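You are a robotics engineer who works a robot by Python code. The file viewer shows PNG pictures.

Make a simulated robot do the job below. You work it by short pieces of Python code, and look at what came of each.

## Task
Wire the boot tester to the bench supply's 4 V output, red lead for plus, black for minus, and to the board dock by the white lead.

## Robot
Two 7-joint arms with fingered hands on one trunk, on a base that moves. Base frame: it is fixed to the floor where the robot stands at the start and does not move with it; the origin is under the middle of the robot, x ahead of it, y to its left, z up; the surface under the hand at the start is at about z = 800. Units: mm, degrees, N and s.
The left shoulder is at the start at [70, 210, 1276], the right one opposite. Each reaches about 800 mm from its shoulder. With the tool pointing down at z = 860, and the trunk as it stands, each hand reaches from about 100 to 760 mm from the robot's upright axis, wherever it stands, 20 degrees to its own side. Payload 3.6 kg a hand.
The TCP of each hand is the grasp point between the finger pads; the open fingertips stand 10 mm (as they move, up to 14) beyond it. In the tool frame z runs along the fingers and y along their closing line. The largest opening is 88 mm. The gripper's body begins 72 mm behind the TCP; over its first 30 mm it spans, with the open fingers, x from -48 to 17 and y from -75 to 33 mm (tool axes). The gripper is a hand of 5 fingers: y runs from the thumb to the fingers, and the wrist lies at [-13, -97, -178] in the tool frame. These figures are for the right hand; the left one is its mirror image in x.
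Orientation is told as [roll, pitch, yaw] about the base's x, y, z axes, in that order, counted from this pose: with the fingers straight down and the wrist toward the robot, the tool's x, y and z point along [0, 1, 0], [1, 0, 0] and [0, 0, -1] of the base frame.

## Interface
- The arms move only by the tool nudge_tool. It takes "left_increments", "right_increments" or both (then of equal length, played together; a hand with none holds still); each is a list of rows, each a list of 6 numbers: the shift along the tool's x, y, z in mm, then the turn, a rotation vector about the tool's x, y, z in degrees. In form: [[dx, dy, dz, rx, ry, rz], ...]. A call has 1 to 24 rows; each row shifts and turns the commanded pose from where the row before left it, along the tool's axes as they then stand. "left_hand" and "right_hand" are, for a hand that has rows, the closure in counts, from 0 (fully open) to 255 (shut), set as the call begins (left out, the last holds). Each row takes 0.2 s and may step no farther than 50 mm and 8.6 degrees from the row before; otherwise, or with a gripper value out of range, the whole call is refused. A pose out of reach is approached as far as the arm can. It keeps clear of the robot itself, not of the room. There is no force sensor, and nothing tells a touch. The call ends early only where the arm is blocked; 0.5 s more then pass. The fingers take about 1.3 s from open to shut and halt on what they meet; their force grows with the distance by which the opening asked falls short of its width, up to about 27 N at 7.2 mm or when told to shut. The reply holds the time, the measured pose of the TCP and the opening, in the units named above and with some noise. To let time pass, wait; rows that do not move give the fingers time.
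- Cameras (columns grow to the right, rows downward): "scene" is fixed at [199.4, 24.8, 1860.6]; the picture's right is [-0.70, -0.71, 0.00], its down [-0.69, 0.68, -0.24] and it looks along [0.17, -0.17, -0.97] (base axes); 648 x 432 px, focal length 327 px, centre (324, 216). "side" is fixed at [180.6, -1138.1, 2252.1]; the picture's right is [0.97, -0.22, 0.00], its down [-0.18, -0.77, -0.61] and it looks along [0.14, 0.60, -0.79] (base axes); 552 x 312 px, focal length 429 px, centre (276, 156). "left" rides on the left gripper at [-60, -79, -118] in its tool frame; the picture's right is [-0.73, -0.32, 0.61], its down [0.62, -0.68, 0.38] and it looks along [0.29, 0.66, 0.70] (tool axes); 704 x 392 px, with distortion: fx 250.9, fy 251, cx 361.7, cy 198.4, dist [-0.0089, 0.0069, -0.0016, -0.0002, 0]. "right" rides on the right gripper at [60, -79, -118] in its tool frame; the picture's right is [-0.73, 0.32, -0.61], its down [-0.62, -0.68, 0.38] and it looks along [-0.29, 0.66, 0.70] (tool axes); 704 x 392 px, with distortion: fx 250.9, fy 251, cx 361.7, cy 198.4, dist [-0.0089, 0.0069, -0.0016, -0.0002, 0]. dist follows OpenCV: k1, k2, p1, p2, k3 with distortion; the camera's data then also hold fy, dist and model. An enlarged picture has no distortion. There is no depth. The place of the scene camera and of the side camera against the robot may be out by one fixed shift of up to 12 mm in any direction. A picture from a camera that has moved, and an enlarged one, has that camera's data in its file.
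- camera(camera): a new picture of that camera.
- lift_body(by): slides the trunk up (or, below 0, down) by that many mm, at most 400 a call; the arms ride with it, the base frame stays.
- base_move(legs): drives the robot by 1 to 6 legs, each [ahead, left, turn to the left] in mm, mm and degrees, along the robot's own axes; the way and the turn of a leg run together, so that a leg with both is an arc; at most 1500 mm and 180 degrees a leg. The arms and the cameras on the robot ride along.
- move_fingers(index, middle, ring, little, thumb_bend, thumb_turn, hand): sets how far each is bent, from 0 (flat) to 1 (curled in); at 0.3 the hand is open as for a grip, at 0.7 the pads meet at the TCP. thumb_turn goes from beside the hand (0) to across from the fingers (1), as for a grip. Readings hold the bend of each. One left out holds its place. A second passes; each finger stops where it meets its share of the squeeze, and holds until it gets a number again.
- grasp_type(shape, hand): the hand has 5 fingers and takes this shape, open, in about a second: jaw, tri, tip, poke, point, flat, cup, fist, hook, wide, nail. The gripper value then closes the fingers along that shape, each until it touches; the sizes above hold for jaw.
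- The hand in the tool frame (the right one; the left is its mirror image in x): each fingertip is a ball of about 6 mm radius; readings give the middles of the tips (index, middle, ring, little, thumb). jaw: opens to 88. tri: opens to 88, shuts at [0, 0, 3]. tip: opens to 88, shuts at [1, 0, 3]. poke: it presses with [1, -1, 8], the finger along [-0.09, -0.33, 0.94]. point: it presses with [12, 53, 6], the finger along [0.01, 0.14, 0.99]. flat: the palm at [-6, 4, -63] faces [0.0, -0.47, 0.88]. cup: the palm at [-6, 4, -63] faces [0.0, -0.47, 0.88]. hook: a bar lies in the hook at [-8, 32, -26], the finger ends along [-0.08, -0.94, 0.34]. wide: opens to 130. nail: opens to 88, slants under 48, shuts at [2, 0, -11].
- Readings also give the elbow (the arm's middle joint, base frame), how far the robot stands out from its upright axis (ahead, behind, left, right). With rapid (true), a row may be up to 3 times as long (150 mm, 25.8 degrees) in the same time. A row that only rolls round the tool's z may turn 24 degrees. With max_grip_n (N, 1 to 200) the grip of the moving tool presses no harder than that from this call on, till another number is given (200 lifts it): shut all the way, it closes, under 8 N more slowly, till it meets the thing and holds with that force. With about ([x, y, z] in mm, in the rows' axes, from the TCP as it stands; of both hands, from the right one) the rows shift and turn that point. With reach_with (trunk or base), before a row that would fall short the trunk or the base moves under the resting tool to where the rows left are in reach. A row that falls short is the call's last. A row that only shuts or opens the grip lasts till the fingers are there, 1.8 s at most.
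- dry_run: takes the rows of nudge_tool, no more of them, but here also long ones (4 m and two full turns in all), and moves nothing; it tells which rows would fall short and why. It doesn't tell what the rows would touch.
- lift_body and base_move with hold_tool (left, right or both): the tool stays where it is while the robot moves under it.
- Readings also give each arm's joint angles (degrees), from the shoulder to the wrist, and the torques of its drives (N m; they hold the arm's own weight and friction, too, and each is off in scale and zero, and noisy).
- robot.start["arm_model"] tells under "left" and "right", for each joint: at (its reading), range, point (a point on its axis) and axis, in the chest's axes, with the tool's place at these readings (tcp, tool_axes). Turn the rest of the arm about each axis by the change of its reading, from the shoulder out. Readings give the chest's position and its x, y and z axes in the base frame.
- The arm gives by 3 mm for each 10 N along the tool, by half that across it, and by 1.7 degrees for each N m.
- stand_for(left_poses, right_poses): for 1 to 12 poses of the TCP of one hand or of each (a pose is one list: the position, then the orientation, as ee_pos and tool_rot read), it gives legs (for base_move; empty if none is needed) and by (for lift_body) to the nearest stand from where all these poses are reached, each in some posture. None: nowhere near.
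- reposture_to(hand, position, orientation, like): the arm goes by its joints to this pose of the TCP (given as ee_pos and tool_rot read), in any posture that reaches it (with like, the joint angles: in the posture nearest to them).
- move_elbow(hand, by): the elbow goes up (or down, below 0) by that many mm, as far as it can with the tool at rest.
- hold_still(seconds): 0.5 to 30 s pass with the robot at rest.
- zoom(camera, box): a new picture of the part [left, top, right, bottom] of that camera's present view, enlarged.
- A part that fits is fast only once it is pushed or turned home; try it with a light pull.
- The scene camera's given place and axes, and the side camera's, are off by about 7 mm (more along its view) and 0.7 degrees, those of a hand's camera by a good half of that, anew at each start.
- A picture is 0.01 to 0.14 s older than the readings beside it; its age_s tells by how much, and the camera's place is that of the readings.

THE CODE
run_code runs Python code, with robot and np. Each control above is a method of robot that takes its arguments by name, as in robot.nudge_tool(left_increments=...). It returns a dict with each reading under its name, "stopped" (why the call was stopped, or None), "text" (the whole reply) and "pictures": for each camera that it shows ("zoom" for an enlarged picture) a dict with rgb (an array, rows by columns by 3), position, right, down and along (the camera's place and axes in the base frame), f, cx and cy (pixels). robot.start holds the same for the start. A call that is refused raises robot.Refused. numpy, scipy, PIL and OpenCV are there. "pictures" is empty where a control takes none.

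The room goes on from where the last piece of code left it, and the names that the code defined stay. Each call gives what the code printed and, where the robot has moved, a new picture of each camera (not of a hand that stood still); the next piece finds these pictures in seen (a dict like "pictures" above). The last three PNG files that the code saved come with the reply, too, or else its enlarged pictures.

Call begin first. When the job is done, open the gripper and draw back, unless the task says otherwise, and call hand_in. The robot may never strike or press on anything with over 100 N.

Request:
begin()

```text
The code runs in /workdir/runs/start0.
time_s: 0.0
left_ee_pos: [525.8, 192.4, 983.6]
left_tool_rot: [0.0, 0.1, -0.1]
left_finger_gap: 87.8
left_shape: jaw
left_bend: [0.3, 0.3, 0.3, 0.3, 0.3, 0.97]
left_fingertips: [[-4.8, 48.9, 1.9], [9.1, 50.6, 2.9], [22.8, 50.0, 0.1], [35.6, 47.4, -15.5], [-0.4, -50.3, 0.7]]
left_joint angles: [36.5, 44.2, -44.4, 114.1, 29.8, -80.9, 48.8]
left_joint torques: [11.88, 2.69, 5.18, 3.52, -0.07, 0.27, 0.0]
left_elbow: [225.1, 413.0, 1099.8]
right_ee_pos: [448.4, -299.8, 1144.4]
right_tool_rot: [0.0, 0.1, 0.0]
right_finger_gap: 87.7
right_shape: jaw
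right_bend: [0.3, 0.3, 0.3, 0.3, 0.3, 0.97]
right_fingertips: [[5.4, 48.8, 2.0], [-9.1, 50.2, 3.1], [-22.7, 49.4, 0.2], [-35.8, 48.4, -16.1], [0.3, -50.1, 0.5]]
right_joint angles: [-14.3, 112.5, 14.6, 131.0, -106.3, 51.8, -120.3]
right_joint torques: [5.07, 11.51, 7.54, -1.24, -0.46, -0.16, 0.03]
right_elbow: [127.2, -491.8, 1389.5]
trunk travel left (down, up): [-811.0, 129.0]
robot x, y, heading: [-0.1, 2.1, -0.2]
stands out: [590.0, 267.0, 486.0, 569.0]
chest position: [2.7, -1.5, 1275.5]
chest axes: [[1.0, 0.0, -0.0022], [0.0, 1.0, 0.0004], [0.0022, -0.0004, 1.0]]
at 0 s; pictures: scene, right, left, side
```

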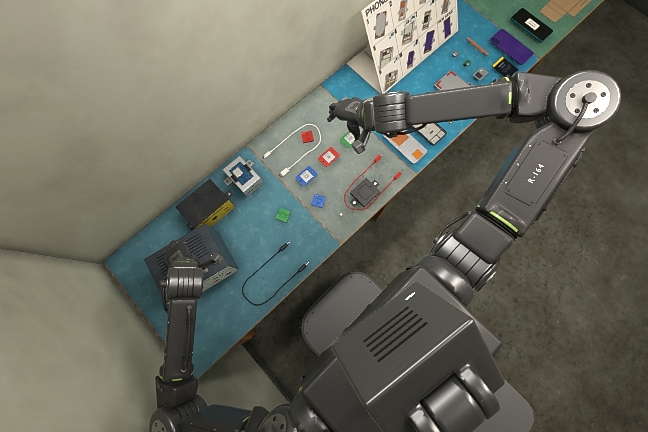

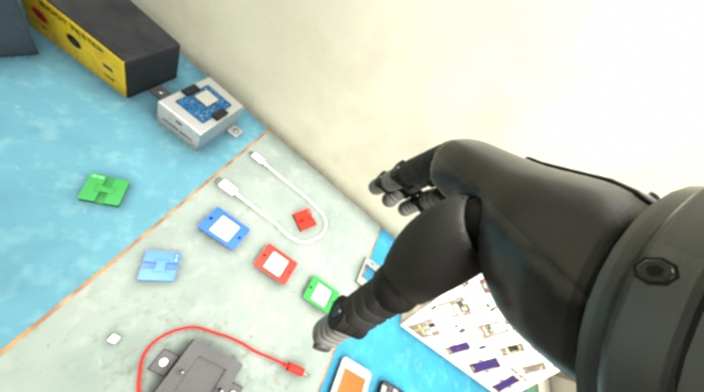

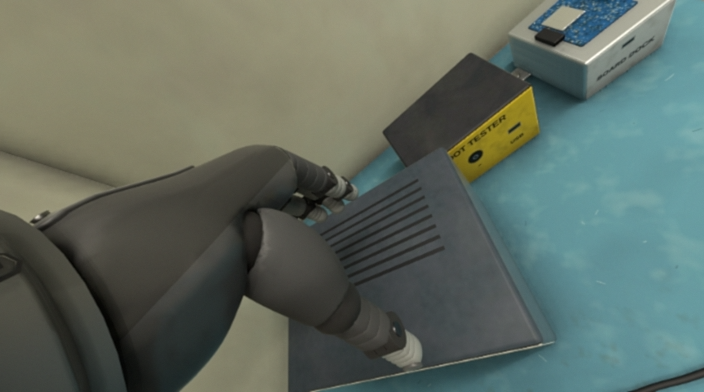

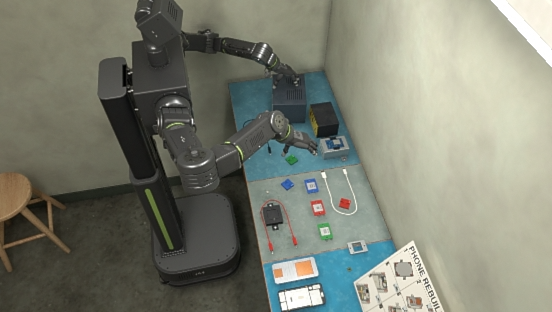

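```python
import numpy as np, json
from PIL import Image
print({k:(v if k not in('pictures','text') else None) for k,v in robot.start.items()})
for c,p in robot.start['pictures'].items():
    print(c,{k:v for k,v in p.items() if k!='rgb'})
z1=robot.zoom(camera='scene',box=[130,140,310,320])
z2=robot.zoom(camera='scene',box=[250,100,420,240])
z3=robot.zoom(camera='side',box=[225,60,385,180])
for i,z in enumerate([z1,z2,z3]):
    Image.fromarray(z['pictures']['zoom']['rgb']).save(f'z{i}.png')
    print({k:v for k,v in z['pictures']['zoom'].items() if k!='rgb'}, z['pictures']['zoom']['rgb'].shape)
```

```text
{'stopped': None, 'text': None, 'time_s': 0.0, 'left_ee_pos': [525.8, 192.4, 983.6], 'left_tool_rot': [0.0, 0.1, -0.1], 'left_finger_gap': 87.8, 'left_shape': 'jaw', 'left_bend': [0.3, 0.3, 0.3, 0.3, 0.3, 0.97], 'left_fingertips': [[-4.8, 48.9, 1.9], [9.1, 50.6, 2.9], [22.8, 50.0, 0.1], [35.6, 47.4, -15.5], [-0.4, -50.3, 0.7]], 'left_joint angles': [36.5, 44.2, -44.4, 114.1, 29.8, -80.9, 48.8], 'left_joint torques': [11.88, 2.69, 5.18, 3.52, -0.07, 0.27, 0.0], 'left_elbow': [225.1, 413.0, 1099.8], 'right_ee_pos': [448.4, -299.8, 1144.4], 'right_tool_rot': [0.0, 0.1, 0.0], 'right_finger_gap': 87.7, 'right_shape': 'jaw', 'right_bend': [0.3, 0.3, 0.3, 0.3, 0.3, 0.97], 'right_fingertips': [[5.4, 48.8, 2.0], [-9.1, 50.2, 3.1], [-22.7, 49.4, 0.2], [-35.8, 48.4, -16.1], [0.3, -50.1, 0.5]], 'right_joint angles': [-14.3, 112.5, 14.6, 131.0, -106.3, 51.8, -120.3], 'right_joint torques': [5.07, 11.51, 7.54, -1.24, -0.46, -0.16, 0.03], 'right_elbow': [127.2, -491.8, 1389.5], 'trunk travel left (down, up)': [-811.0, 129.0], 'robot x, y, heading': [-0.1, 2.1, -0.2], 'stands out': [590.0, 267.0, 486.0, 569.0], 'chest position': [2.7, -1.5, 1275.5], 'chest axes': [[1.0, 0.0, -0.0022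], [0.0, 1.0, 0.0004], [0.0022, -0.0004, 1.0]], 'pictures': None, 'arm_model': {'left': {'at': [36.52, 44.17, -44.39, 114.09, 29.84, -80.89, 48.76], 'range': [[-66.0, 170.0], [-23.0, 147.0], [-147.0, 147.0], [2.0, 144.0], [-164.0, 164.0], [-81.0, 81.0], [-172.0, 172.0]], 'point': [[67.2, 142.9, 0.2], [67.2, 210.8, 0.2], [106.6, 274.9, -52.8], [223.7, 409.9, -175.4], [302.6, 353.3, -165.3], [424.2, 206.3, -112.3], [457.5, 206.3, -156.1]], 'axis': [[0.0, -1.0, 0.0004], [0.8023, 0.0003, 0.5969], [-0.4281, -0.6966, 0.5757], [-0.264, -0.5129, -0.8168], [-0.6143, 0.7423, -0.2676], [-0.599, -0.6594, -0.4542], [-0.6045, 0.0003, 0.7966]], 'slides': [False, False, False, False, False, False, False], 'tcp': [521.7, 193.6, -289.8], 'tool_axes': [[0.0, 1.0, -0.0004], [1.0, 0.0, 0.0033], [0.0033, -0.0004, -1.0]]}, 'right': {'at': [-14.33, 112.49, 14.55, 131.02, -106.35, 51.82, -120.28], 'range': [[-66.0, 170.0], [-23.0, 147.0], [-147.0, 147.0], [2.0, 144.0], [-164.0, 164.0], [-81.0, 81.0], [-172.0, 172.0]], 'point': [[67.2, -141.8, 0.4], [67.2, -209.7, 0.4], [75.9, -294.8, 34.5], [125.0, -490.3, 113.9], [210.3, -445.5, 98.2], [346.8, -311.1, 48.1], [380.0, -311.1, 4.3]], 'axis': [[0.0, -1.0, 0.0004], [-0.9694, 0.0001, 0.2454], [0.0939, -0.9238, 0.3712], [-0.0241, 0.3706, 0.9285], [0.6893, 0.6789, -0.253], [-0.688, 0.5039, -0.5222], [0.6045, -0.0001, -0.7966]], 'slides': [False, False, False, False, False, False, False], 'tcp': [444.3, -298.5, -129.4], 'tool_axes': [[-0.0002, 1.0, -0.0003], [1.0, 0.0002, 0.0034], [0.0034, -0.0003, -1.0]]}}}
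scene {'position': array([ 199.4,   24.8, 1860.6]), 'right': array([-0.7021, -0.7121,  0.    ]), 'down': array([-0.6916,  0.682 , -0.2379]), 'along': array([ 0.1694, -0.167 , -0.9713]), 'f': 326.9, 'cx': 324.0, 'cy': 216.0, 'age_s': 0.083}
right {'position': array([ 368.3, -240.2, 1259.8]), 'right': array([ 0.3243, -0.7256,  0.607 ]), 'down': array([-0.6814, -0.6242, -0.3822]), 'along': array([ 0.656 , -0.2898, -0.6968]), 'f': 250.9, 'cx': 361.7, 'cy': 198.4, 'fy': 251.0, 'dist': array([-0.0089,  0.0069, -0.0016, -0.0002,  0.    ]), 'model': 'radial', 'age_s': 0.078}
left {'position': array([ 446.2,  131.5, 1100.9]), 'right': array([-0.3228, -0.7253, -0.608 ]), 'down': array([-0.6816,  0.6239, -0.3824]), 'along': array([ 0.6567,  0.2909, -0.6958]), 'f': 250.9, 'cx': 361.7, 'cy': 198.4, 'fy': 251.0, 'dist': array([-0.0089,  0.0069, -0.0016, -0.0002,  0.    ]), 'model': 'radial', 'age_s': 0.076}
side {'position': array([  180.6, -1138.1,  2252.1]), 'right': array([ 0.975 , -0.2223,  0.    ]), 'down': array([-0.1753, -0.7689, -0.6149]), 'along': array([ 0.1367,  0.5995, -0.7886]), 'f': 428.6, 'cx': 276.0, 'cy': 156.0, 'age_s': 0.098}
{'position': array([ 199.4,   24.8, 1860.6]), 'right': array([-0.7021, -0.7121,  0.    ]), 'down': array([-0.6916,  0.682 , -0.2379]), 'along': array([ 0.1694, -0.167 , -0.9713]), 'f': 784.5, 'cx': 573.6, 'cy': 182.4, 'age_s': 0.083} (432, 648, 3)
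{'position': array([ 199.4,   24.8, 1860.6]), 'right': array([-0.7021, -0.7121,  0.    ]), 'down': array([-0.6916,  0.682 , -0.2379]), 'along': array([ 0.1694, -0.167 , -0.9713]), 'f': 1008.6, 'cx': 290.1, 'cy': 357.9, 'age_s': 0.083} (432, 648, 3)
{'position': array([  180.6, -1138.1,  2252.1]), 'right': array([ 0.975 , -0.2223,  0.    ]), 'down': array([-0.1753, -0.7689, -0.6149]), 'along': array([ 0.1367,  0.5995, -0.7886]), 'f': 1114.4, 'cx': 200.6, 'cy': 249.6, 'age_s': 0.098} (312, 552, 3)
at 0 s; pictures: z0.png, z1.png, z2.png
```

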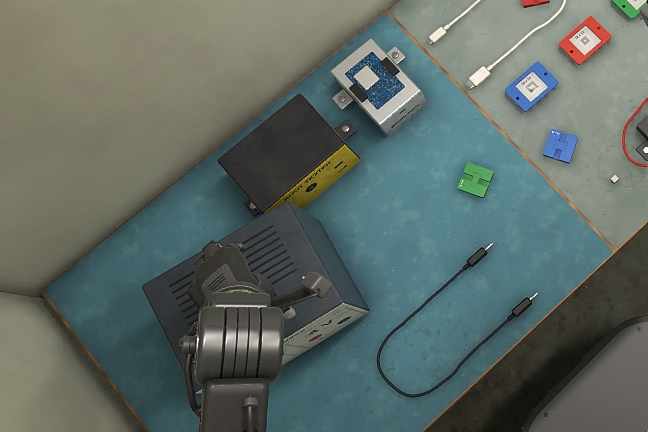

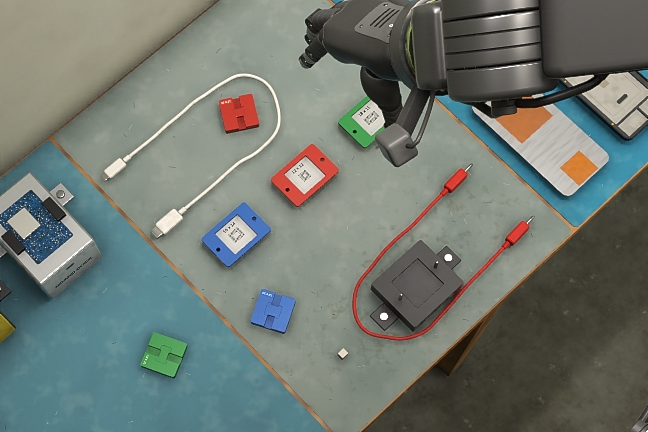

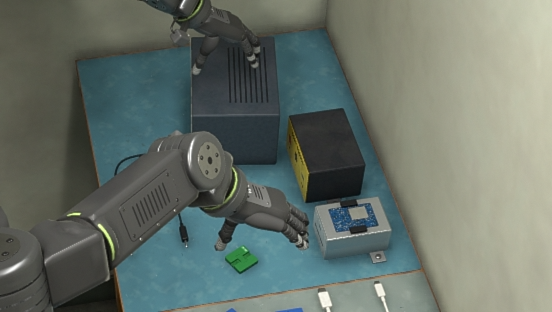

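```python
helpers = r'''
import numpy as np, cv2
from PIL import Image, ImageDraw
from scipy.spatial.transform import Rotation as Rot
np.set_printoptions(precision=1, suppress=True, linewidth=150)
R0=np.array([[0,1,0],[1,0,0],[0,0,-1.]]).T
def rpy2R(rpy): return Rot.from_euler('xyz',rpy,degrees=True).as_matrix()@R0
def R2rpy(R): return Rot.from_matrix(R@R0.T).as_euler('xyz',degrees=True)
def unit(v): v=np.array(v,float); return v/np.linalg.norm(v)
def ray(p,u,v):
    if 'dist' in p and p['dist'] is not None and np.any(p['dist']):
        K=np.array([[p['f'],0,p['cx']],[0,p.get('fy',p['f']),p['cy']],[0,0,1]])
        x,y=cv2.undistortPoints(np.array([[[u,v]]],float),K,np.array(p['dist'],float))[0,0]
    else:
        x=(u-p['cx'])/p['f']; y=(v-p['cy'])/p.get('fy',p['f'])
    d=np.array(p['along'])+x*np.array(p['right'])+y*np.array(p['down'])
    return np.array(p['position'],float),unit(d)
def onz(p,u,v,z=800):
    o,d=ray(p,u,v); return o+d*(z-o[2])/d[2]
def onplane(p,u,v,P0,n):
    o,d=ray(p,u,v); return o+d*np.dot(np.array(P0)-o,n)/np.dot(d,n)
def proj(p,P):
    q=np.array(P,float)-p['position']
    z=q@p['along']; x=q@p['right']/z; y=q@p['down']/z
    if 'dist' in p and p['dist'] is not None and np.any(p['dist']):
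        k1,k2,p1,p2,k3=p['dist']; r2=x*x+y*y; s=1+k1*r2+k2*r2**2+k3*r2**3
        x,y=x*s+2*p1*x*y+p2*(r2+2*x*x), y*s+p1*(r2+2*y*y)+2*p2*x*y
    return np.array([p['cx']+p['f']*x,p['cy']+p.get('fy',p['f'])*y])
def tri(obs):
    A=np.zeros((3,3));b=np.zeros(3);rs=[]
    for p,u,v in obs:
        o,d=ray(p,u,v);M=np.eye(3)-np.outer(d,d);A+=M;b+=M@o;rs.append((o,M))
    X=np.linalg.solve(A,b)
    return X,np.array([np.linalg.norm(M@(X-o)) for o,M in rs])
'''
open('helpers.py','w').write(helpers); exec(helpers)
Z1=z1['pictures']['zoom'];Z2=z2['pictures']['zoom'];Z3=z3['pictures']['zoom']
for n,(u,v) in dict(blkA_body=(478,256),blkA_tip=(493,243),blkB_body=(521,307),blkB_tip=(537,294),blk_loop=(385,380)).items(): print(n,onz(Z1,u,v,805))
for n,(u,v) in dict(redA=(456,179),redAtip=(472,164),redB=(517,232),redBtip=(532,217),wS=(116,168),wStip=(104,180),wL=(168,222),wLtip=(154,236),wloop=(270,85),green=(164,355),blue=(272,311)).items(): print(n,onz(Z2,u,v,805))
print('supply top front right',tri([(Z1,369,311),(Z3,191,113)]))
print('supply top back right',tri([(Z1,287,201),(Z3,280,116)]))
print('tester top front right',tri([(Z1,345,143),(Z3,308,172)]))
print('tester top back right',tri([(Z1,300,94),(Z3,366,166)]))
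print('tester top back left',tri([(Z1,218,161),(Z3,342,109)]))
print('dock top front right',tri([(Z1,419,91),(Z3,321,238)]))
print('dock top back right',tri([(Z1,371,38),(Z3,391,231)]))
print('dock top back left',tri([(Z1,331,70),(Z3,378,197)]))
print('table corner', onz(Z1,42,295), onz(Z1,615,250), onz(Z1,390,12))
```

```text
blkA_body [401.3   7.5 805. ]
blkA_tip [400.  -19.1 805. ]
blkB_body [310.9  13.4 805. ]
blkB_tip [308.4 -13.8 805. ]
blk_loop [367.3 204.9 805. ]
redA [ 400.  -435.5  805. ]
redAtip [ 399.8 -461.7  805. ]
redB [ 309.  -437.4  805. ]
redBtip [ 309.3 -462.5  805. ]
wS [ 678.8 -171.7  805. ]
wStip [ 677.5 -152.3  805. ]
wL [ 590.  -169.3  805. ]
wLtip [ 588.8 -146.9  805. ]
wloop [ 630.7 -367.8  805. ]
green [481.3 -62.1 805. ]
blue [ 434.8 -179.6  805. ]
supply top front right (array([438.9, 146.1, 930.5]), array([18.8, 18.8]))
supply top back right (array([604. , 132.2, 906.2]), array([4.2, 4.2]))
tester top front right (array([626.7,  31.7, 868.6]), array([4.3, 4.3]))
tester top back right (array([727.5,  30.3, 858.9]), array([5.5, 5.5]))
tester top back left (array([729.4, 167.9, 860. ]), array([4.2, 4.2]))
dock top front right (array([618.1, -89.3, 845.6]), array([0.9, 0.9]))
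dock top back right (array([732.9, -94.9, 835.5]), array([4.7, 4.7]))
dock top back left (array([734.1, -23.2, 838.7]), array([4.7, 4.7]))
table corner [775.2 460.9 800. ] [ 277.2 -131.1  800. ] [ 757.5 -146.4  800. ]
at 0 s; pictures: none, as the robot has not moved
```

```python
S=robot.start['pictures']
z=robot.zoom(camera='side',box=[20,150,260,300]); Image.fromarray(z['pictures']['zoom']['rgb']).save('z0.png'); ZA=z['pictures']['zoom']
z=robot.zoom(camera='scene',box=[60,220,360,432]); Image.fromarray(z['pictures']['zoom']['rgb']).save('z1.png'); ZB=z['pictures']['zoom']
h2=r'''
last=None
def upd(r):
    global last
    last=r
    if r.get('stopped'): print('STOPPED:',r['stopped'])
    return r
def pose(h,r=None):
    r=r or last
    return np.array(r[h+'_ee_pos'],float), rpy2R(r[h+'_tool_rot'])
def mkrows(p0,Ra,p1,Rb,step=30,astep=6,n=None):
    rv=Rot.from_matrix(Ra.T@Rb).as_rotvec(degrees=True)
    d=np.array(p1,float)-p0
    if n is None: n=max(1,int(np.ceil(max(np.linalg.norm(d)/step,np.linalg.norm(rv)/astep))))
    rows=[];R=Ra.copy();dR=Rot.from_rotvec(rv/n,degrees=True).as_matrix()
    for i in range(n):
        rows.append([float(x) for x in list(R.T@d/n)+list(rv/n)]);R=R@dR
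    return rows
def path(h,wps,step=30,astep=6):
    p,R=pose(h);rows=[]
    for q,Q in wps:
        q=p if q is None else np.array(q,float)
        Q=R if Q is None else (rpy2R(Q) if np.shape(Q)==(3,) else Q)
        rows+=mkrows(p,R,q,Q,step,astep);p,R=q,Q
    return rows
def play(h,rows,grip=None,**kw):
    for i in range(0,len(rows),24):
        a={h+'_increments':rows[i:i+24]}
        if grip is not None and i==0: a[h+'_hand']=int(grip)
        r=upd(robot.nudge_tool(**a,**kw))
        if r.get('stopped'): break
    return r
def st(h):
    r=last
    print(h,'pos',r[h+'_ee_pos'],'rot',r[h+'_tool_rot'],'gap',r[h+'_finger_gap'],'q',r[h+'_joint angles'],'elb',r[h+'_elbow'],'t',r['time_s'])
def go(h,q,Q=None,step=30,astep=6,grip=None,**kw):
    r=play(h,path(h,[(q,Q)],step,astep),grip,**kw);st(h);return r
def rel(h,d,step=30,grip=None,**kw):
    p,R=pose(h);return go(h,p+np.array(d,float),None,step,grip=grip,**kw)
def dry(h,wps):
    rows=path(h,wps,step=3000,astep=170)
    r=robot.dry_run(**{h+'_increments':rows});print(r['text']);return r
def save(p,name,scale=1):
    im=Image.fromarray(p['rgb'])
    if scale!=1: im=im.resize((int(im.width*scale),int(im.height*scale)),Image.LANCZOS)
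    im.save(name+'.png')
def cam(c): return robot.camera(camera=c)['pictures'][c]
def zoom(c,box,name=None,scale=1):
    p=robot.zoom(camera=c,box=[int(round(b)) for b in box])['pictures']['zoom']
    if name: save(p,name,scale)
    return p
def zoomat(c,P,half,name=None,scale=1):
    p=cam(c);u,v=proj(p,P);H,W=p['rgb'].shape[:2];hv=half*H/W
    u=min(max(u,half),W-half);v=min(max(v,hv),H-hv)
    return zoom(c,[u-half,v-hv,u+half,v+hv],name,scale)
'''
open('h2.py','w').write(h2); exec(h2); last=robot.start
print(onz(S['side'],100,212,0),onz(S['side'],232,83,800),onz(S['side'],325,71,800))
r=dry('right',[([400,0,960],[0,0,0])])
print(r.keys())
```

```text
[-562.1  391.9    0. ] [321.7 461.4 800. ] [796.9 444.5 800. ]
right hand would fall short: row 1 (row 1: joint 1, 2 at its end (1 is at the shoulder); short by 123.0 mm and 0.0 degrees; another posture of the arm reaches the last pose; with reach_with the robot looks for a place from which the rows are in reach)
right fingertips at the last pose, as now bent (base frame): [[449.0, 6.0, 958.0], [450.0, -8.0, 957.0], [450.0, -22.0, 960.0], [448.0, -35.0, 976.0], [350.0, 1.0, 959.0]]
dict_keys(['stopped', 'text', 'right hand would fall short', 'right fingertips at the last pose, as now bent (base frame)', 'pictures'])
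at 0 s; pictures: scene, side, z0.png, z1.png
```

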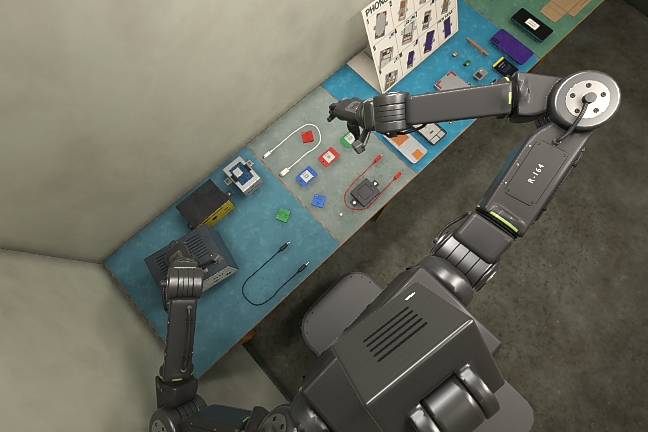

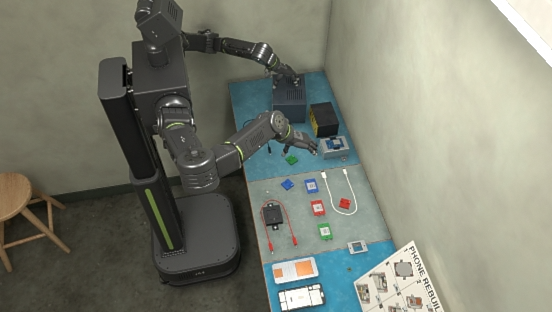

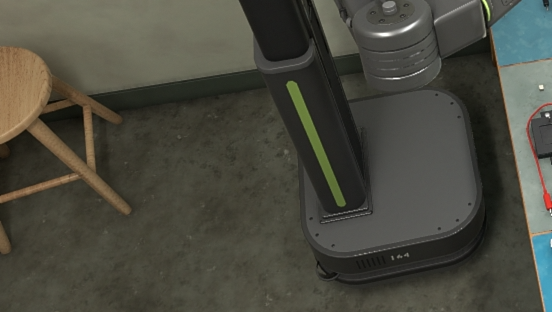

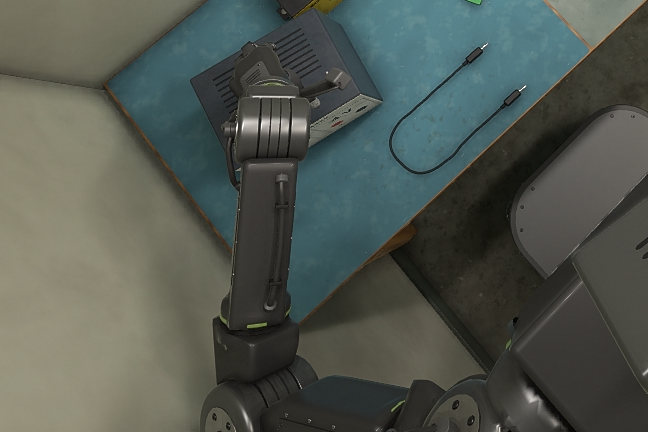

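```python
print('baseboard foot scene',onz(ZB,392,255,0),onz(ZB,480,368,0))
print('baseboard foot side',onz(ZA,120,113,0),onz(ZA,262,88,0), onz(ZA,470,55,0))
print('table left edge',onz(ZB,106,90),onz(ZB,215,233),onz(ZB,300,322))
print('corner line',tri([(S['scene'],0,249),(S['side'],329,0)]))
h3=r'''
from scipy.optimize import least_squares
AM=robot.start['arm_model']
def fk(h,q):
    m=AM[h];R=np.eye(3);t=np.zeros(3);pts=[]
    for i in range(7):
        a=unit(m['axis'][i]);p=np.array(m['point'][i]);pts.append(R@p+t)
        Ri=Rot.from_rotvec(a*np.radians(q[i]-m['at'][i])).as_matrix()
        t=R@(p-Ri@p)+t;R=R@Ri
    return R@np.array(m['tcp'])+t, R@np.array(m['tool_axes']).T, np.array(pts)
def chest(r=None):
    r=r or last
    return np.array(r['chest position']),np.array(r['chest axes']).T
def ik(h,P,R,ch=None,q0=None,n=12,seed=0,wm=1.0):
    c,C=ch or chest()
    Pc=C.T@(np.array(P)-c);Rc=C.T@R
    rg=np.array(AM[h]['range']);mid=rg.mean(1);hw=(rg[:,1]-rg[:,0])/2
    def f(q):
        p,Q,_=fk(h,q)
        return np.r_[p-Pc,Rot.from_matrix(Q.T@Rc).as_rotvec(degrees=True)*4,wm*((q-mid)/hw)**5]
    rs=np.random.RandomState(seed);out=[]
    for k in range(n):
        s=np.clip(q0,rg[:,0]+.1,rg[:,1]-.1) if (k==0 and q0 is not None) else mid+hw*rs.uniform(-.7,.7,7)
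        o=least_squares(f,s,bounds=(rg[:,0],rg[:,1]),max_nfev=60)
        e=np.linalg.norm(o.fun[:6])
        if e<2:
            m=np.minimum(o.x-rg[:,0],rg[:,1]-o.x).min()
            if not any(np.abs(o.x-x[1]).max()<15 for x in out): out.append((m,o.x,C@fk(h,o.x)[2][3]+c))
    return sorted(out,key=lambda x:-x[0])
def chest_at(x,y,th,z=1275.5):
    return np.array([x,y,z]),Rot.from_euler('z',th,degrees=True).as_matrix()
'''
open('h3.py','w').write(h3); exec(h3)
import time;t=time.time()
for h,P,rpy in [('right',[400,0,960],[0,0,0]),('right',[420,200,850],[0,0,-90]),('right',[420,200,850],[0,0,90]),('left',[420,200,850],[0,0,90]),('left',[420,200,850],[0,0,-90]),('left',[590,80,850],[0,0,90]),('right',[590,80,850],[0,0,90]),('left',[590,80,850],[0,0,-90])]:
    print(h,P,rpy)
    for o in ik(h,P,rpy2R(rpy),n=6): print('   ',round(o[0]),o[1],o[2])
print(time.time()-t)
```

```text
baseboard foot scene [320.4 510.6   0. ] [-37.5 529.2   0. ]
baseboard foot side [-772.5  495.4    0. ] [-362.8  491.8    0. ] [266.3 472.7   0. ]
table left edge [770.7 462.1 800. ] [478.9 471.  800. ] [293.6 458.2 800. ]
corner line (array([ 766.5,  450.8, 1182.6]), array([20.1, 20.1]))
right [400, 0, 960] [0, 0, 0]
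    13 [ 107.1    3.  -134.   123.2 -134.3   68.2  -42.7] [ 369.6 -206.  1347.1]
    11 [ 105.2    4.7 -132.4  123.2   45.1  -70.1  135.3] [ 371.7 -215.  1337.8]
right [420, 200, 850] [0, 0, -90]
right [420, 200, 850] [0, 0, 90]
    18 [ 52.4  -5.  -84.8  63.1  69.5 -46.6 -28.3] [ 311.7 -155.3 1093. ]
    17 [  46.5   -6.1  -75.4   63.1 -118.2   52.3  148.3] [ 294.3 -150.8 1073.3]
left [420, 200, 850] [0, 0, 90]
    3 [  91.9   15.5 -143.7   99.2 -100.8   74.3   -1.7] [ 370.7  274.7 1262.1]
left [420, 200, 850] [0, 0, -90]
    33 [ 47.3  56.7 -78.5  94.7 -78.3  48.3 110.1] [ 215.   450.1 1149.4]
    31 [ 44.2  56.3 -74.3  94.8  99.8 -50.  -69.5] [ 210.5  449.  1142.5]
left [590, 80, 850] [0, 0, 90]
right [590, 80, 850] [0, 0, 90]
left [590, 80, 850] [0, 0, -90]
    24 [ 66.3  13.5 -94.5  34.4 -53.9  57.   92.3] [ 348.4  252.9 1151.2]
    21 [ 62.6  13.4 -81.3  34.4 112.7 -60.4 -85.5] [ 342.7  252.5 1138.9]
    17 [ 59.   12.5 -68.5  34.4 -79.8  64.   95.7] [ 337.1  249.1 1127.4]
8.687356948852539
at 0 s; pictures: none, as the robot has not moved
```

```python
for h,P,rpy in [('right',[430,-60,960],[0,-20,30]),('right',[400,40,920],[0,-20,40]),('right',[480,-250,1000],[0,-20,20])]:
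    print(h,P,rpy)
    for o in ik(h,P,rpy2R(rpy),n=8): print('   ',round(o[0]),o[1],o[2])
r=dry('right',[([480,-250,1000],[0,-20,20]),([430,-60,960],[0,-20,30]),([400,40,920],[0,-20,40])])
```

```text
right [430, -60, 960] [0, -20, 30]
    14 [ 36.2  48.7 -72.3 130.4   2.2 -55.4  59.4] [ 209.1 -423.4 1100.8]
    14 [ -2.6  19.3 -25.8 130.4  12.  -61.4   6.7] [  82.9 -300.8  981.1]
    14 [ 17.9  41.8 -51.6 130.4   6.3 -56.6  41. ] [ 162.3 -398.6 1049.2]
right [400, 40, 920] [0, -20, 40]
    23 [ 26.3  30.8 -70.  121.1  -1.4 -53.9  45.1] [ 202.1 -345.  1031.5]
    23 [ -3.9   9.  -36.4 121.1   6.2 -55.5  -1. ] [  72.8 -241.9  969.1]
    23 [ 13.3  24.9 -55.9 121.1   1.5 -53.9  28.4] [ 152.5 -318.7  998.9]
right [480, -250, 1000] [0, -20, 20]
    18 [ -4.1  35.    2.9 126.1  40.1 -59.6  -0.1] [  80.9 -388.3 1023.7]
    18 [  7.   68.7 -26.3 126.1  30.1 -37.9  39.1] [ 110.9 -492.4 1156.5]
    18 [ 40.4  78.2 -65.9 126.1  18.4 -32.2  60.9] [ 136.7 -506.  1215.8]
    15 [   5.1   67.2  -23.6  126.1 -148.8   38.8 -143.3] [ 108.1 -489.5 1149. ]
right hand would fall short: row 1, 2, 3 (row 1: joint 1, 5 at its end (1 is at the shoulder); short by 24.0 mm and 4.0 degrees; another posture of the arm reaches the last pose; with reach_with the robot looks for a place from which the rows are in reach)
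right fingertips at the last pose, as now bent (base frame): [[432.0, 75.0, 935.0], [442.0, 65.0, 935.0], [451.0, 53.0, 937.0], [453.0, 39.0, 952.0], [364.0, 11.0, 902.0]]
at 0 s; pictures: scene, side
```

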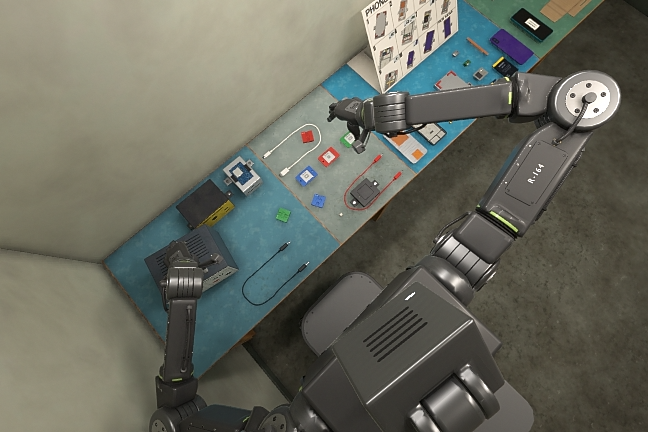

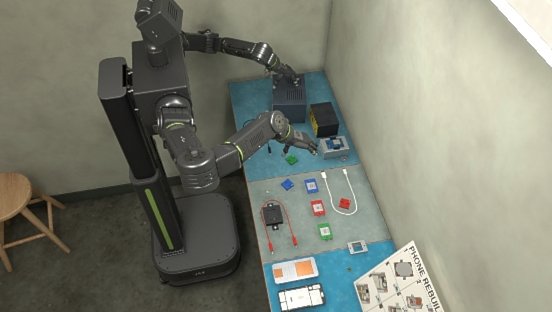

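```python
print(onz(S['scene'],385,93),onz(S['scene'],457,30))
P=[450,-170,1090];rpy=[0,-20,20]
sol=ik('right',P,rpy2R(rpy),q0=[30,60,-55,126,15,-45,50],n=4)
for o in sol: print('   ',round(o[0]),o[1],o[2])
```

```text
[ 558.6 -644.5  800. ] [  551.2 -1047.    800. ]
    2 [ 54.   71.3 -64.2 142.4  29.2 -58.2  61. ] [ 177.  -493.5 1213.8]
at 0 s; pictures: none, as the robot has not moved
```

```python
P=[490,-230,1050];rpy=[0,-15,15]
sol=ik('right',P,rpy2R(rpy),q0=[40,78,-65,126,18,-35,60],n=3)
for o in sol: print('   ',round(o[0]),o[1],o[2])
r=upd(robot.reposture_to(hand='right',position=P,orientation=rpy,like=[float(x) for x in sol[0][1]]));st('right');st('left')
```

```text
14 [ 62.1  74.5 -76.2 129.8  33.7 -48.8  58.3] [ 169.7 -499.3 1231. ]
    14 [ 28.6  67.1 -37.5 129.8  36.5 -56.7  44.4] [ 155.2 -487.  1167.9]
Traceback (most recent call last):
  File "code7", line 5, in <module>
    r=upd(robot.reposture_to(hand='right',position=P,orientation=rpy,like=[float(x) for x in sol[0][1]]));st('right');st('left')
          ~~~~~~~~~~~~~~~~~~^^^^^^^^^^^^^^^^^^^^^^^^^^^^^^^^^^^^^^^^^^^^^^^^^^^^^^^^^^^^^^^^^^^^^^^^^^^^
Refused: it found no way there; nothing moved
at 0 s; pictures: scene, side
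```

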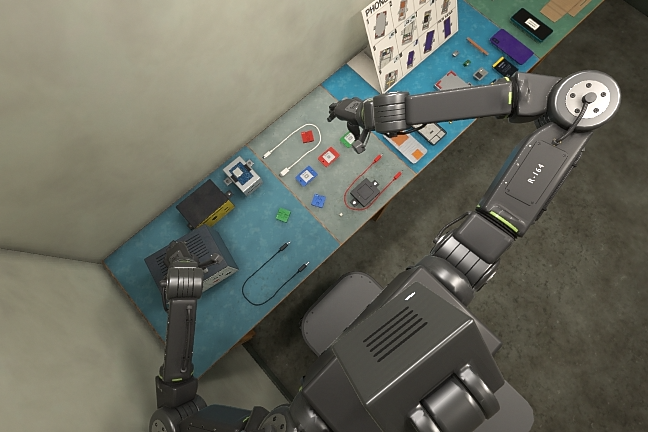

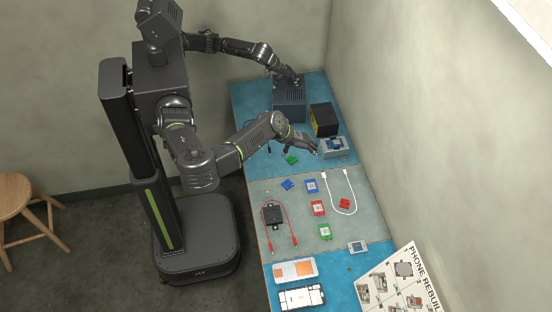

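```python
def fkb(h,q):
    c,C=chest();p,R,pts=fk(h,q);return C@p+c,C@R,pts@C.T+c
qa=np.array(last['right_joint angles']);qb=np.array([20,70,-35,115,25,-45,45.])
for s in np.linspace(0,1,11):
    q=qa+(qb-qa)*s;p,R,pts=fkb('right',q);print(q,p,R2rpy(R),'wrist',pts[5],'elb',pts[3])
```

```text
[ -14.3  112.5   14.6  131.  -106.3   51.8 -120.3] [ 446.9 -299.8 1145.5] [ 0.  -0.1  0. ] wrist [ 349.6 -312.6 1323.1] elb [ 127.9 -491.8 1389. ]
[ -10.9  108.2    9.6  129.4  -93.2   42.1 -103.8] [ 443.9 -259.8 1147.8] [ 28.4   9.3 -14.7] wrist [ 350.6 -334.1 1312. ] elb [ 117.1 -501.  1369.1]
[ -7.4 104.    4.7 127.8 -80.   32.4 -87.2] [ 454.6 -232.2 1171.3] [ 54.5  26.7 -24.2] wrist [ 351.3 -352.5 1297.9] elb [ 108.6 -508.3 1347.8]
[ -4.   99.8  -0.3 126.2 -66.9  22.8 -70.7] [ 476.5 -227.1 1203.5] [ 83.3  48.3 -23.4] wrist [ 352.3 -367.4 1281.4] elb [ 102.6 -513.6 1325.3]
[ -0.6  95.5  -5.2 124.6 -53.8  13.1 -54.2] [ 504.5 -246.3 1229.4] [135.7  66.    6.2] wrist [ 354.  -378.3 1262.7] elb [  99.2 -516.8 1302.1]
[  2.8  91.2 -10.2 123.  -40.6   3.4 -37.6] [ 531.9 -283.  1236.4] [-150.4   58.8   59.3] wrist [ 356.6 -384.9 1242.4] elb [  98.5 -518.  1278.6]
[  6.3  87.  -15.2 121.4 -27.5  -6.3 -21.1] [ 553.4 -324.8 1218.4] [-115.2   34.9   72.9] wrist [ 360.3 -386.8 1221.2] elb [ 100.5 -517.2 1255.2]
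[  9.7  82.8 -20.1 119.8 -14.4 -16.   -4.6] [ 565.2 -358.4 1176.9] [-92.    9.7  69.4] wrist [ 365.2 -384.1 1199.6] elb [ 105.1 -514.3 1232.4]
[ 13.1  78.5 -25.1 118.2  -1.3 -25.6  11.9] [ 565.4 -374.2 1119.6] [-67.7 -11.2  56.1] wrist [ 371.2 -376.8 1178.4] elb [ 112.3 -509.4 1210.4]
[ 16.6  74.2 -30.  116.6  11.9 -35.3  28.5] [ 554.1 -368.1 1056.9] [-38.  -21.9  33.4] wrist [ 378.2 -364.9 1158. ] elb [ 121.9 -502.5 1189.6]
[ 20.  70. -35. 115.  25. -45.  45.] [ 532.4 -341.7  998.9] [ -8.4 -17.6   8. ] wrist [ 385.9 -348.7 1139.1] elb [ 133.7 -493.8 1170.5]
at 0 s; pictures: none, as the robot has not moved
```

```python
def gojoint(h,q):
    p,R,pts=fkb(h,q)
    r=upd(robot.reposture_to(hand=h,position=[float(x) for x in p],orientation=[float(x) for x in R2rpy(R)],like=[float(x) for x in q]));st(h);return r
for s in [0.3,0.7,1.0]:
    gojoint('right',qa+(qb-qa)*s)
st('left')
```

```text
right pos [476.8, -227.3, 1202.7] rot [83.4, 48.2, -23.5] gap 87.8 q [-0.5, 98.9, -3.0, 126.8, -68.7, 23.6, -69.1] elb [98.8, -514.7, 1318.7] t 2.2
right pos [564.2, -359.7, 1177.4] rot [-92.0, 9.5, 69.1] gap 87.8 q [5.6, 83.3, -16.2, 120.6, -16.1, -16.4, -2.6] elb [100.5, -515.0, 1234.7] t 3.9
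right pos [531.7, -342.2, 998.4] rot [-8.2, -17.8, 7.9] gap 87.8 q [18.4, 70.6, -33.4, 116.0, 24.8, -45.0, 45.5] elb [129.3, -489.5, 1167.7] t 5.4
left pos [525.6, 192.2, 983.4] rot [0.1, 0.1, -0.1] gap 87.8 q [36.6, 44.2, -44.4, 114.2, 29.9, -81.1, 48.7] elb [227.6, 407.7, 1096.6] t 5.4
at 5 s; pictures: scene, right, side
```

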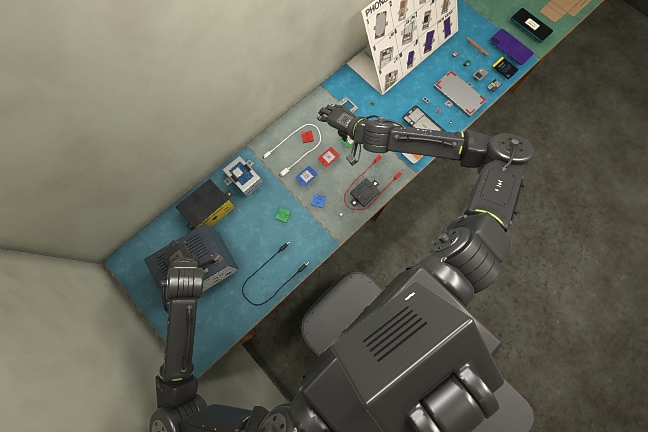

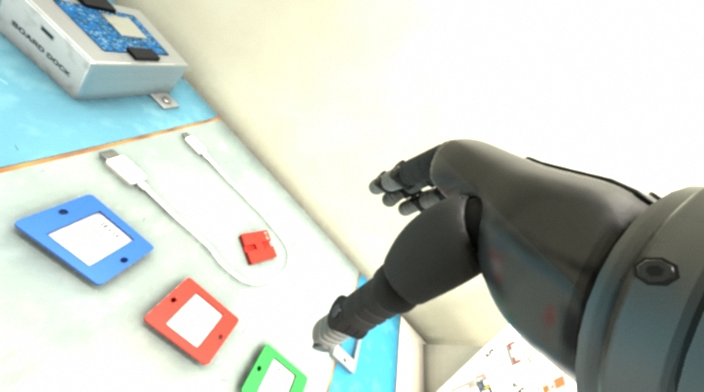

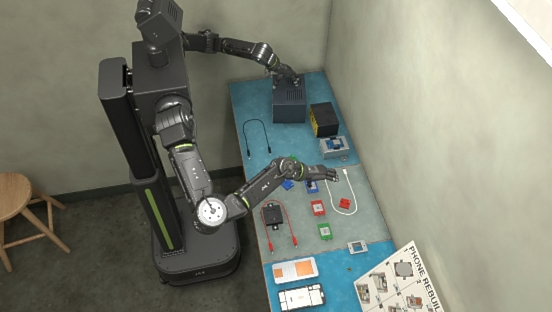

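```python
r=go('right',[540,-110,890],[0,-22,15])
V={}
V['a']=r['pictures']['right']
V['a_dock']=zoomat('right',[620,-55,825],70,'z0')
V['a_test']=zoomat('right',[625,85,835],80,'z1')
```

```text
right pos [538.7, -110.2, 890.7] rot [-0.3, -21.7, 15.3] gap 87.8 q [18.6, 33.5, -45.9, 105.1, -2.0, -45.5, 46.3] elb [175.2, -362.2, 1028.5] t 8.5
Traceback (most recent call last):
  File "code10", line 4, in <module>
    V['a']=r['pictures']['right']
           ~~~~~~~~~~~~~^^^^^^^^^
KeyError: 'right'
at 8 s; pictures: scene, right, side
```

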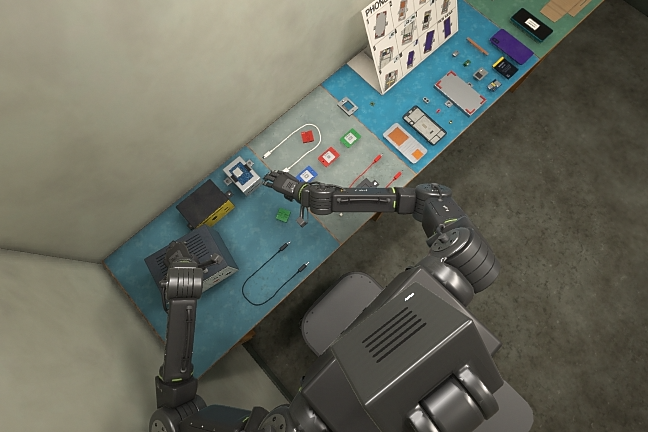

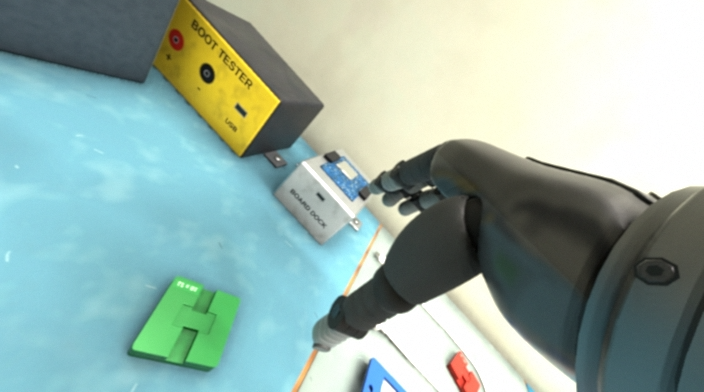

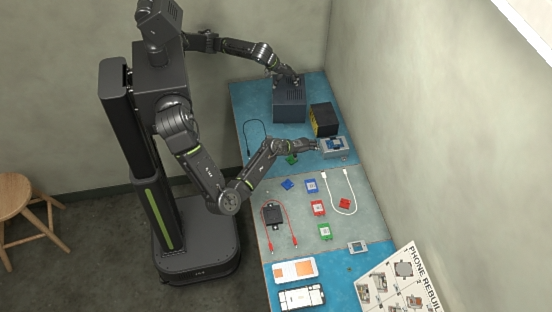

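```python
V['a']=cam('right')
V['a_dock']=zoom('right',[240,140,420,240],'z0')
V['a_test']=zoom('right',[90,0,380,162],'z1')
print({k:v for k,v in V['a_dock'].items() if k!='rgb'})
```

```text
{'position': array([409.1, -82.9, 970.2]), 'right': array([ 0.3, -0.7,  0.7]), 'down': array([-0.3, -0.7, -0.6]), 'along': array([ 0.9, -0.1, -0.4]), 'f': 978.3, 'cx': 475.9, 'cy': 227.4, 'age_s': 0.08}
at 8 s; pictures: z0.png, z1.png
```

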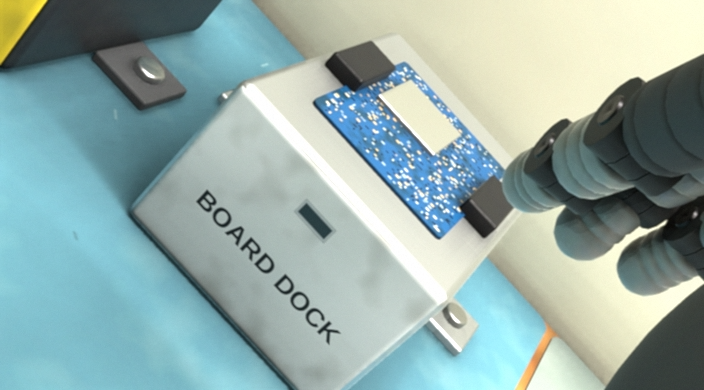

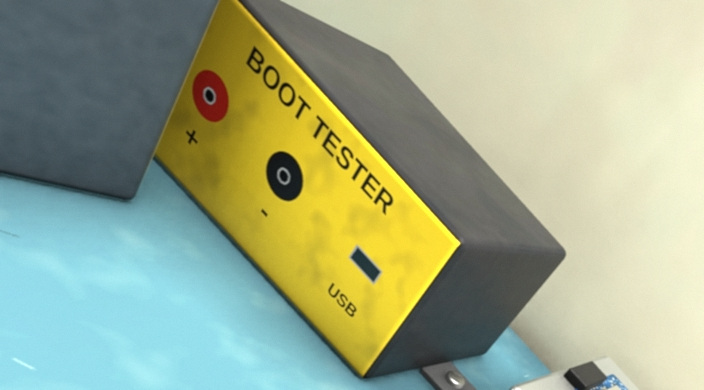

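```python
r=go('right',[570,-20,890],[0,-15,10])
V['b']=cam('right')
V['b_dock']=zoomat('right',[620,-55,825],90,'z0')
V['b_test']=zoomat('right',[625,85,835],170,'z1')
```

```text
right pos [570.6, -19.5, 890.3] rot [0.0, -14.9, 9.8] gap 87.8 q [27.7, 14.0, -48.8, 91.2, -4.8, -59.4, 45.3] elb [227.0, -262.7, 1015.2] t 9.8
at 10 s; pictures: scene, right, side, z0.png, z1.png
```

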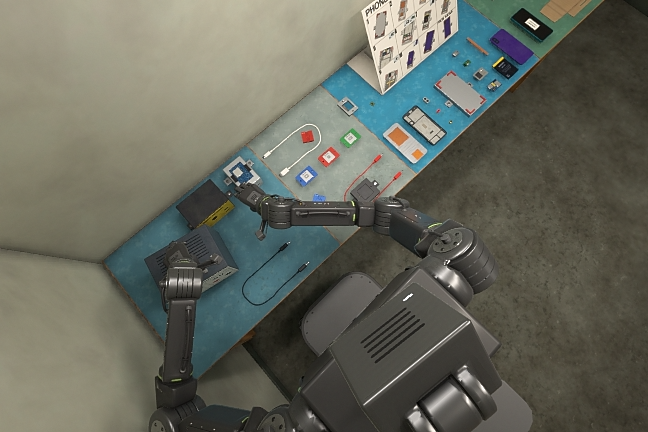

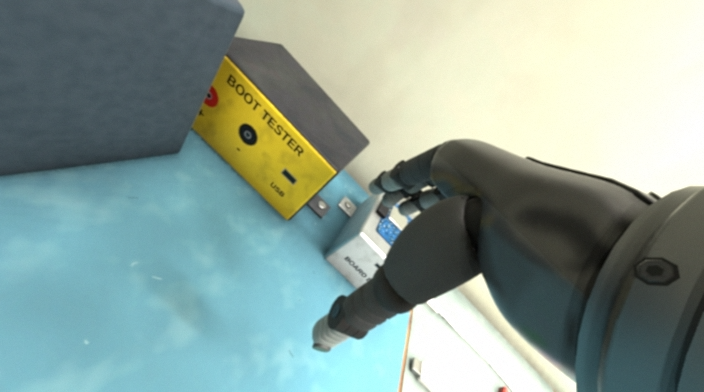

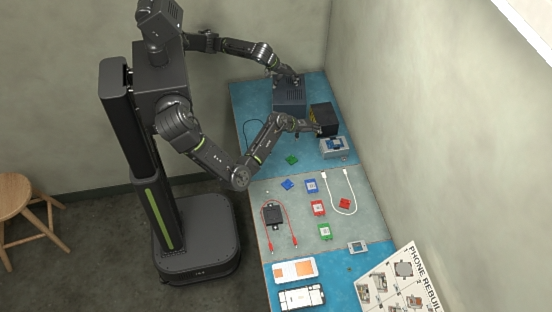

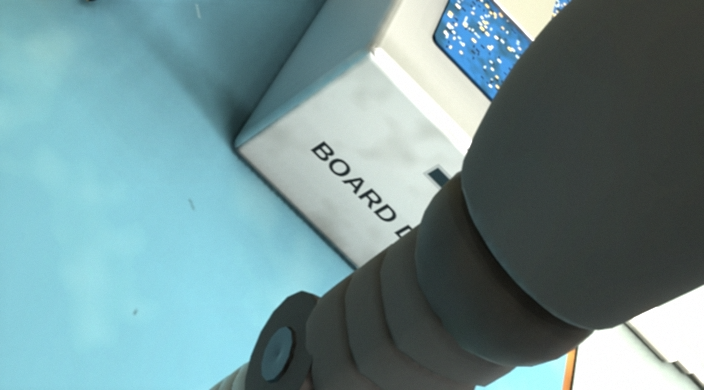

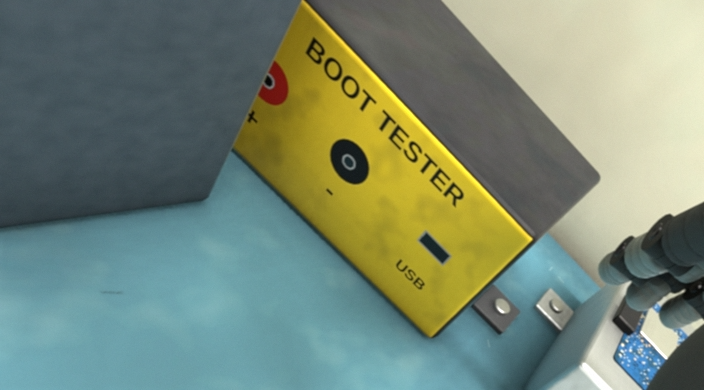

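```python
A=V['a_test'];B=V['b_test']
for n,a,b in [('plus',(209,96),(268,81)),('minus',(284,176),(349,162)),('usb',(366,264),(435,247)),('T top front right',(461,242),(533,238)),('T bot front right',(364,377),(432,338)),('T top back right',(566,253),(600,178)),('S bot rear right',(132,199),(206,200))]:
    print(n,tri([(A,*a),(B,*b)]))
A=V['a_dock'];B=V['b_dock']
for n,a,b in [('D top front left',(243,84),(371,50)),('D bot front left',(131,211),(236,146))]:
    print(n,tri([(A,*a),(B,*b)]))
for uv in [(0,226),(206,200)]: print(onz(V['b_test'],*uv))
print(onz(V['b'],0,176))
r=go('right',[420,40,930],[0,-18,40])
```

```text
plus (array([631.6, 138.3, 841.3]), array([0.1, 0.1]))
minus (array([630.4,  95. , 842. ]), array([0.1, 0.1]))
usb (array([629.3,  47. , 842.7]), array([0., 0.]))
T top front right (array([629.6,  21.5, 879.8]), array([0., 0.]))
T bot front right (array([629.2,  20.7, 803.5]), array([0.1, 0.1]))
T top back right (array([725.9,  19.1, 880.2]), array([0.1, 0.1]))
S bot rear right (array([601.5, 119.9, 802.3]), array([0.5, 0.5]))
D top front left (array([627.6, -30.8, 854.2]), array([0., 0.]))
D bot front left (array([628.1, -30.9, 802.4]), array([0., 0.]))
[545.5 133.6 800. ]
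[602.8 121.2 800. ]
[517.8 138.4 800. ]
right pos [419.4, 40.0, 928.6] rot [-0.1, -18.4, 40.2] gap 87.8 q [22.3, 26.9, -60.5, 119.6, 5.7, -56.0, 33.3] elb [192.2, -324.8, 1016.8] t 11.6
at 12 s; pictures: scene, right, side
```

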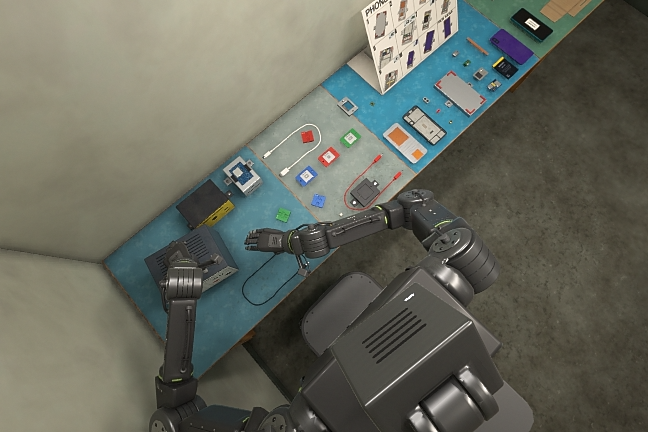

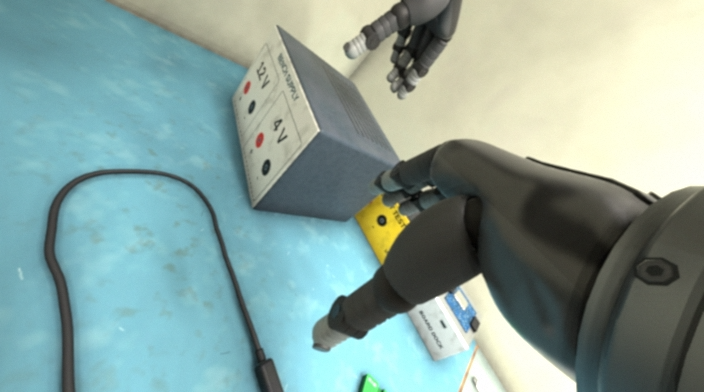

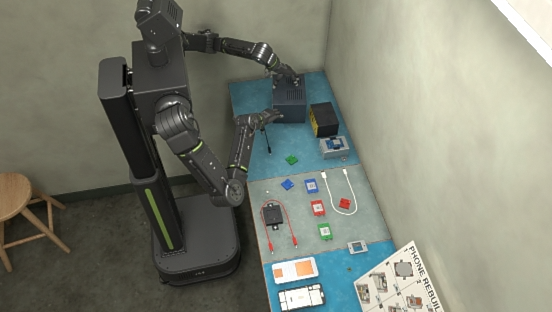

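```python
V['c']=cam('right')
V['c_sup']=zoom('right',[130,10,500,216],'z0')
V['l0']=cam('left')
V['l0z']=zoom('left',[340,30,640,197],'z1')
V['sidez']=zoom('side',[255,65,375,133],'z2')
```

```text
at 12 s; pictures: z0.png, z1.png, z2.png
```

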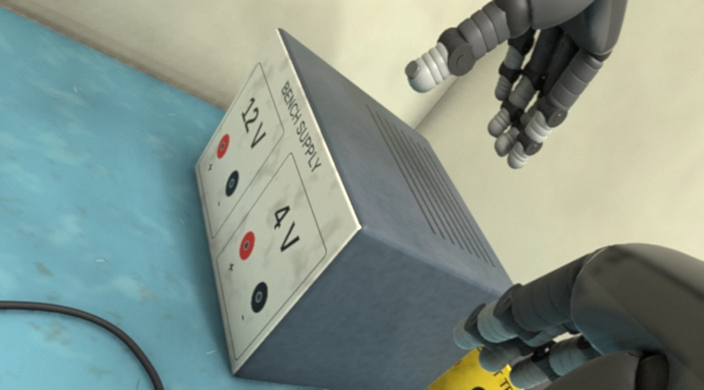

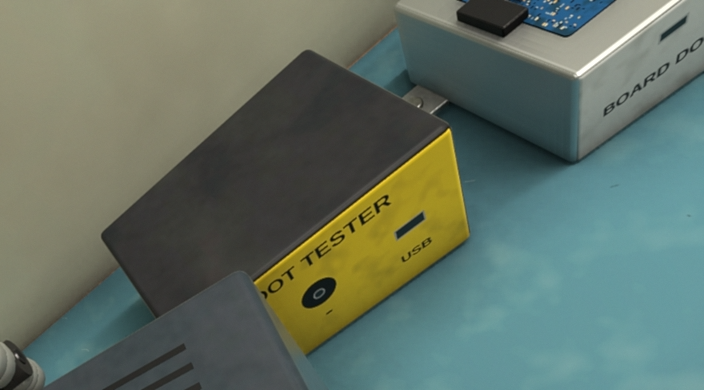

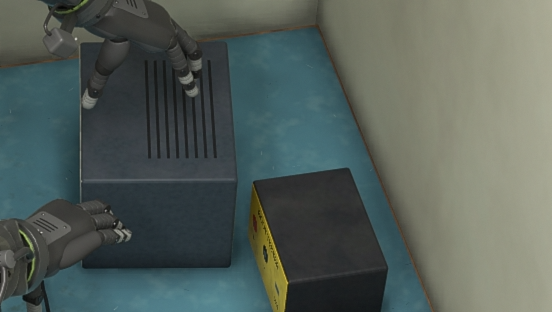

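```python
ims=[]
for shape in ['tip','tri','nail']:
    r=upd(robot.grasp_type(shape=shape,hand='left'))
    print(shape,'open',r['left_fingertips'],r['left_bend'])
    r=upd(robot.nudge_tool(left_increments=[[0]*6],left_hand=225))
    print(shape,'225',r['left_finger_gap'],r['left_fingertips'],r['left_bend'])
    ims.append(np.vstack([zoom('right',[320,0,500,100])['rgb'],cam('left')['rgb']]))
for i,im in enumerate(ims): Image.fromarray(im).save(f'z{i}.png')
```

```text
tip open [[-0.3, 47.9, 2.6], [8.3, -2.9, -35.2], [20.9, -6.7, -41.7], [29.7, -8.1, -47.5], [-0.4, -50.3, 0.7]] [0.31, 0.9, 0.92, 0.92, 0.33, 0.97]
tip 225 10.9 [[-1.0, 9.6, 2.8], [6.5, -2.8, -39.2], [21.3, -5.9, -46.1], [31.1, -6.9, -52.1], [0.2, -12.5, 1.9]] [0.66, 0.93, 0.95, 0.96, 0.65, 1.0]
tri open [[-7.0, 47.8, 3.1], [7.4, 44.8, 3.2], [21.3, -5.9, -46.1], [31.1, -6.9, -52.1], [0.1, -49.1, 2.0]] [0.32, 0.34, 0.95, 0.96, 0.33, 0.97]
tri 225 9.1 [[-7.3, 10.8, 2.8], [7.7, 10.7, 4.6], [21.5, -5.9, -47.2], [30.3, -7.2, -51.7], [-0.2, -12.3, 2.2]] [0.65, 0.65, 0.95, 0.96, 0.66, 1.0]
nail open [[-1.0, 46.5, 3.1], [8.2, -4.1, -36.1], [20.9, -6.8, -46.4], [30.9, -7.7, -53.0], [-0.3, -48.8, 2.4]] [0.32, 0.91, 0.95, 0.96, 0.35, 1.0]
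nail 225 9.4 [[-2.1, 11.3, -11.1], [7.9, -3.6, -39.3], [20.9, -6.8, -46.4], [30.9, -7.7, -53.0], [-2.6, -11.6, -11.4]] [0.73, 0.93, 0.95, 0.96, 0.5, 1.0]
at 21 s; pictures: scene, left, side, z0.png, z1.png, z2.png
```

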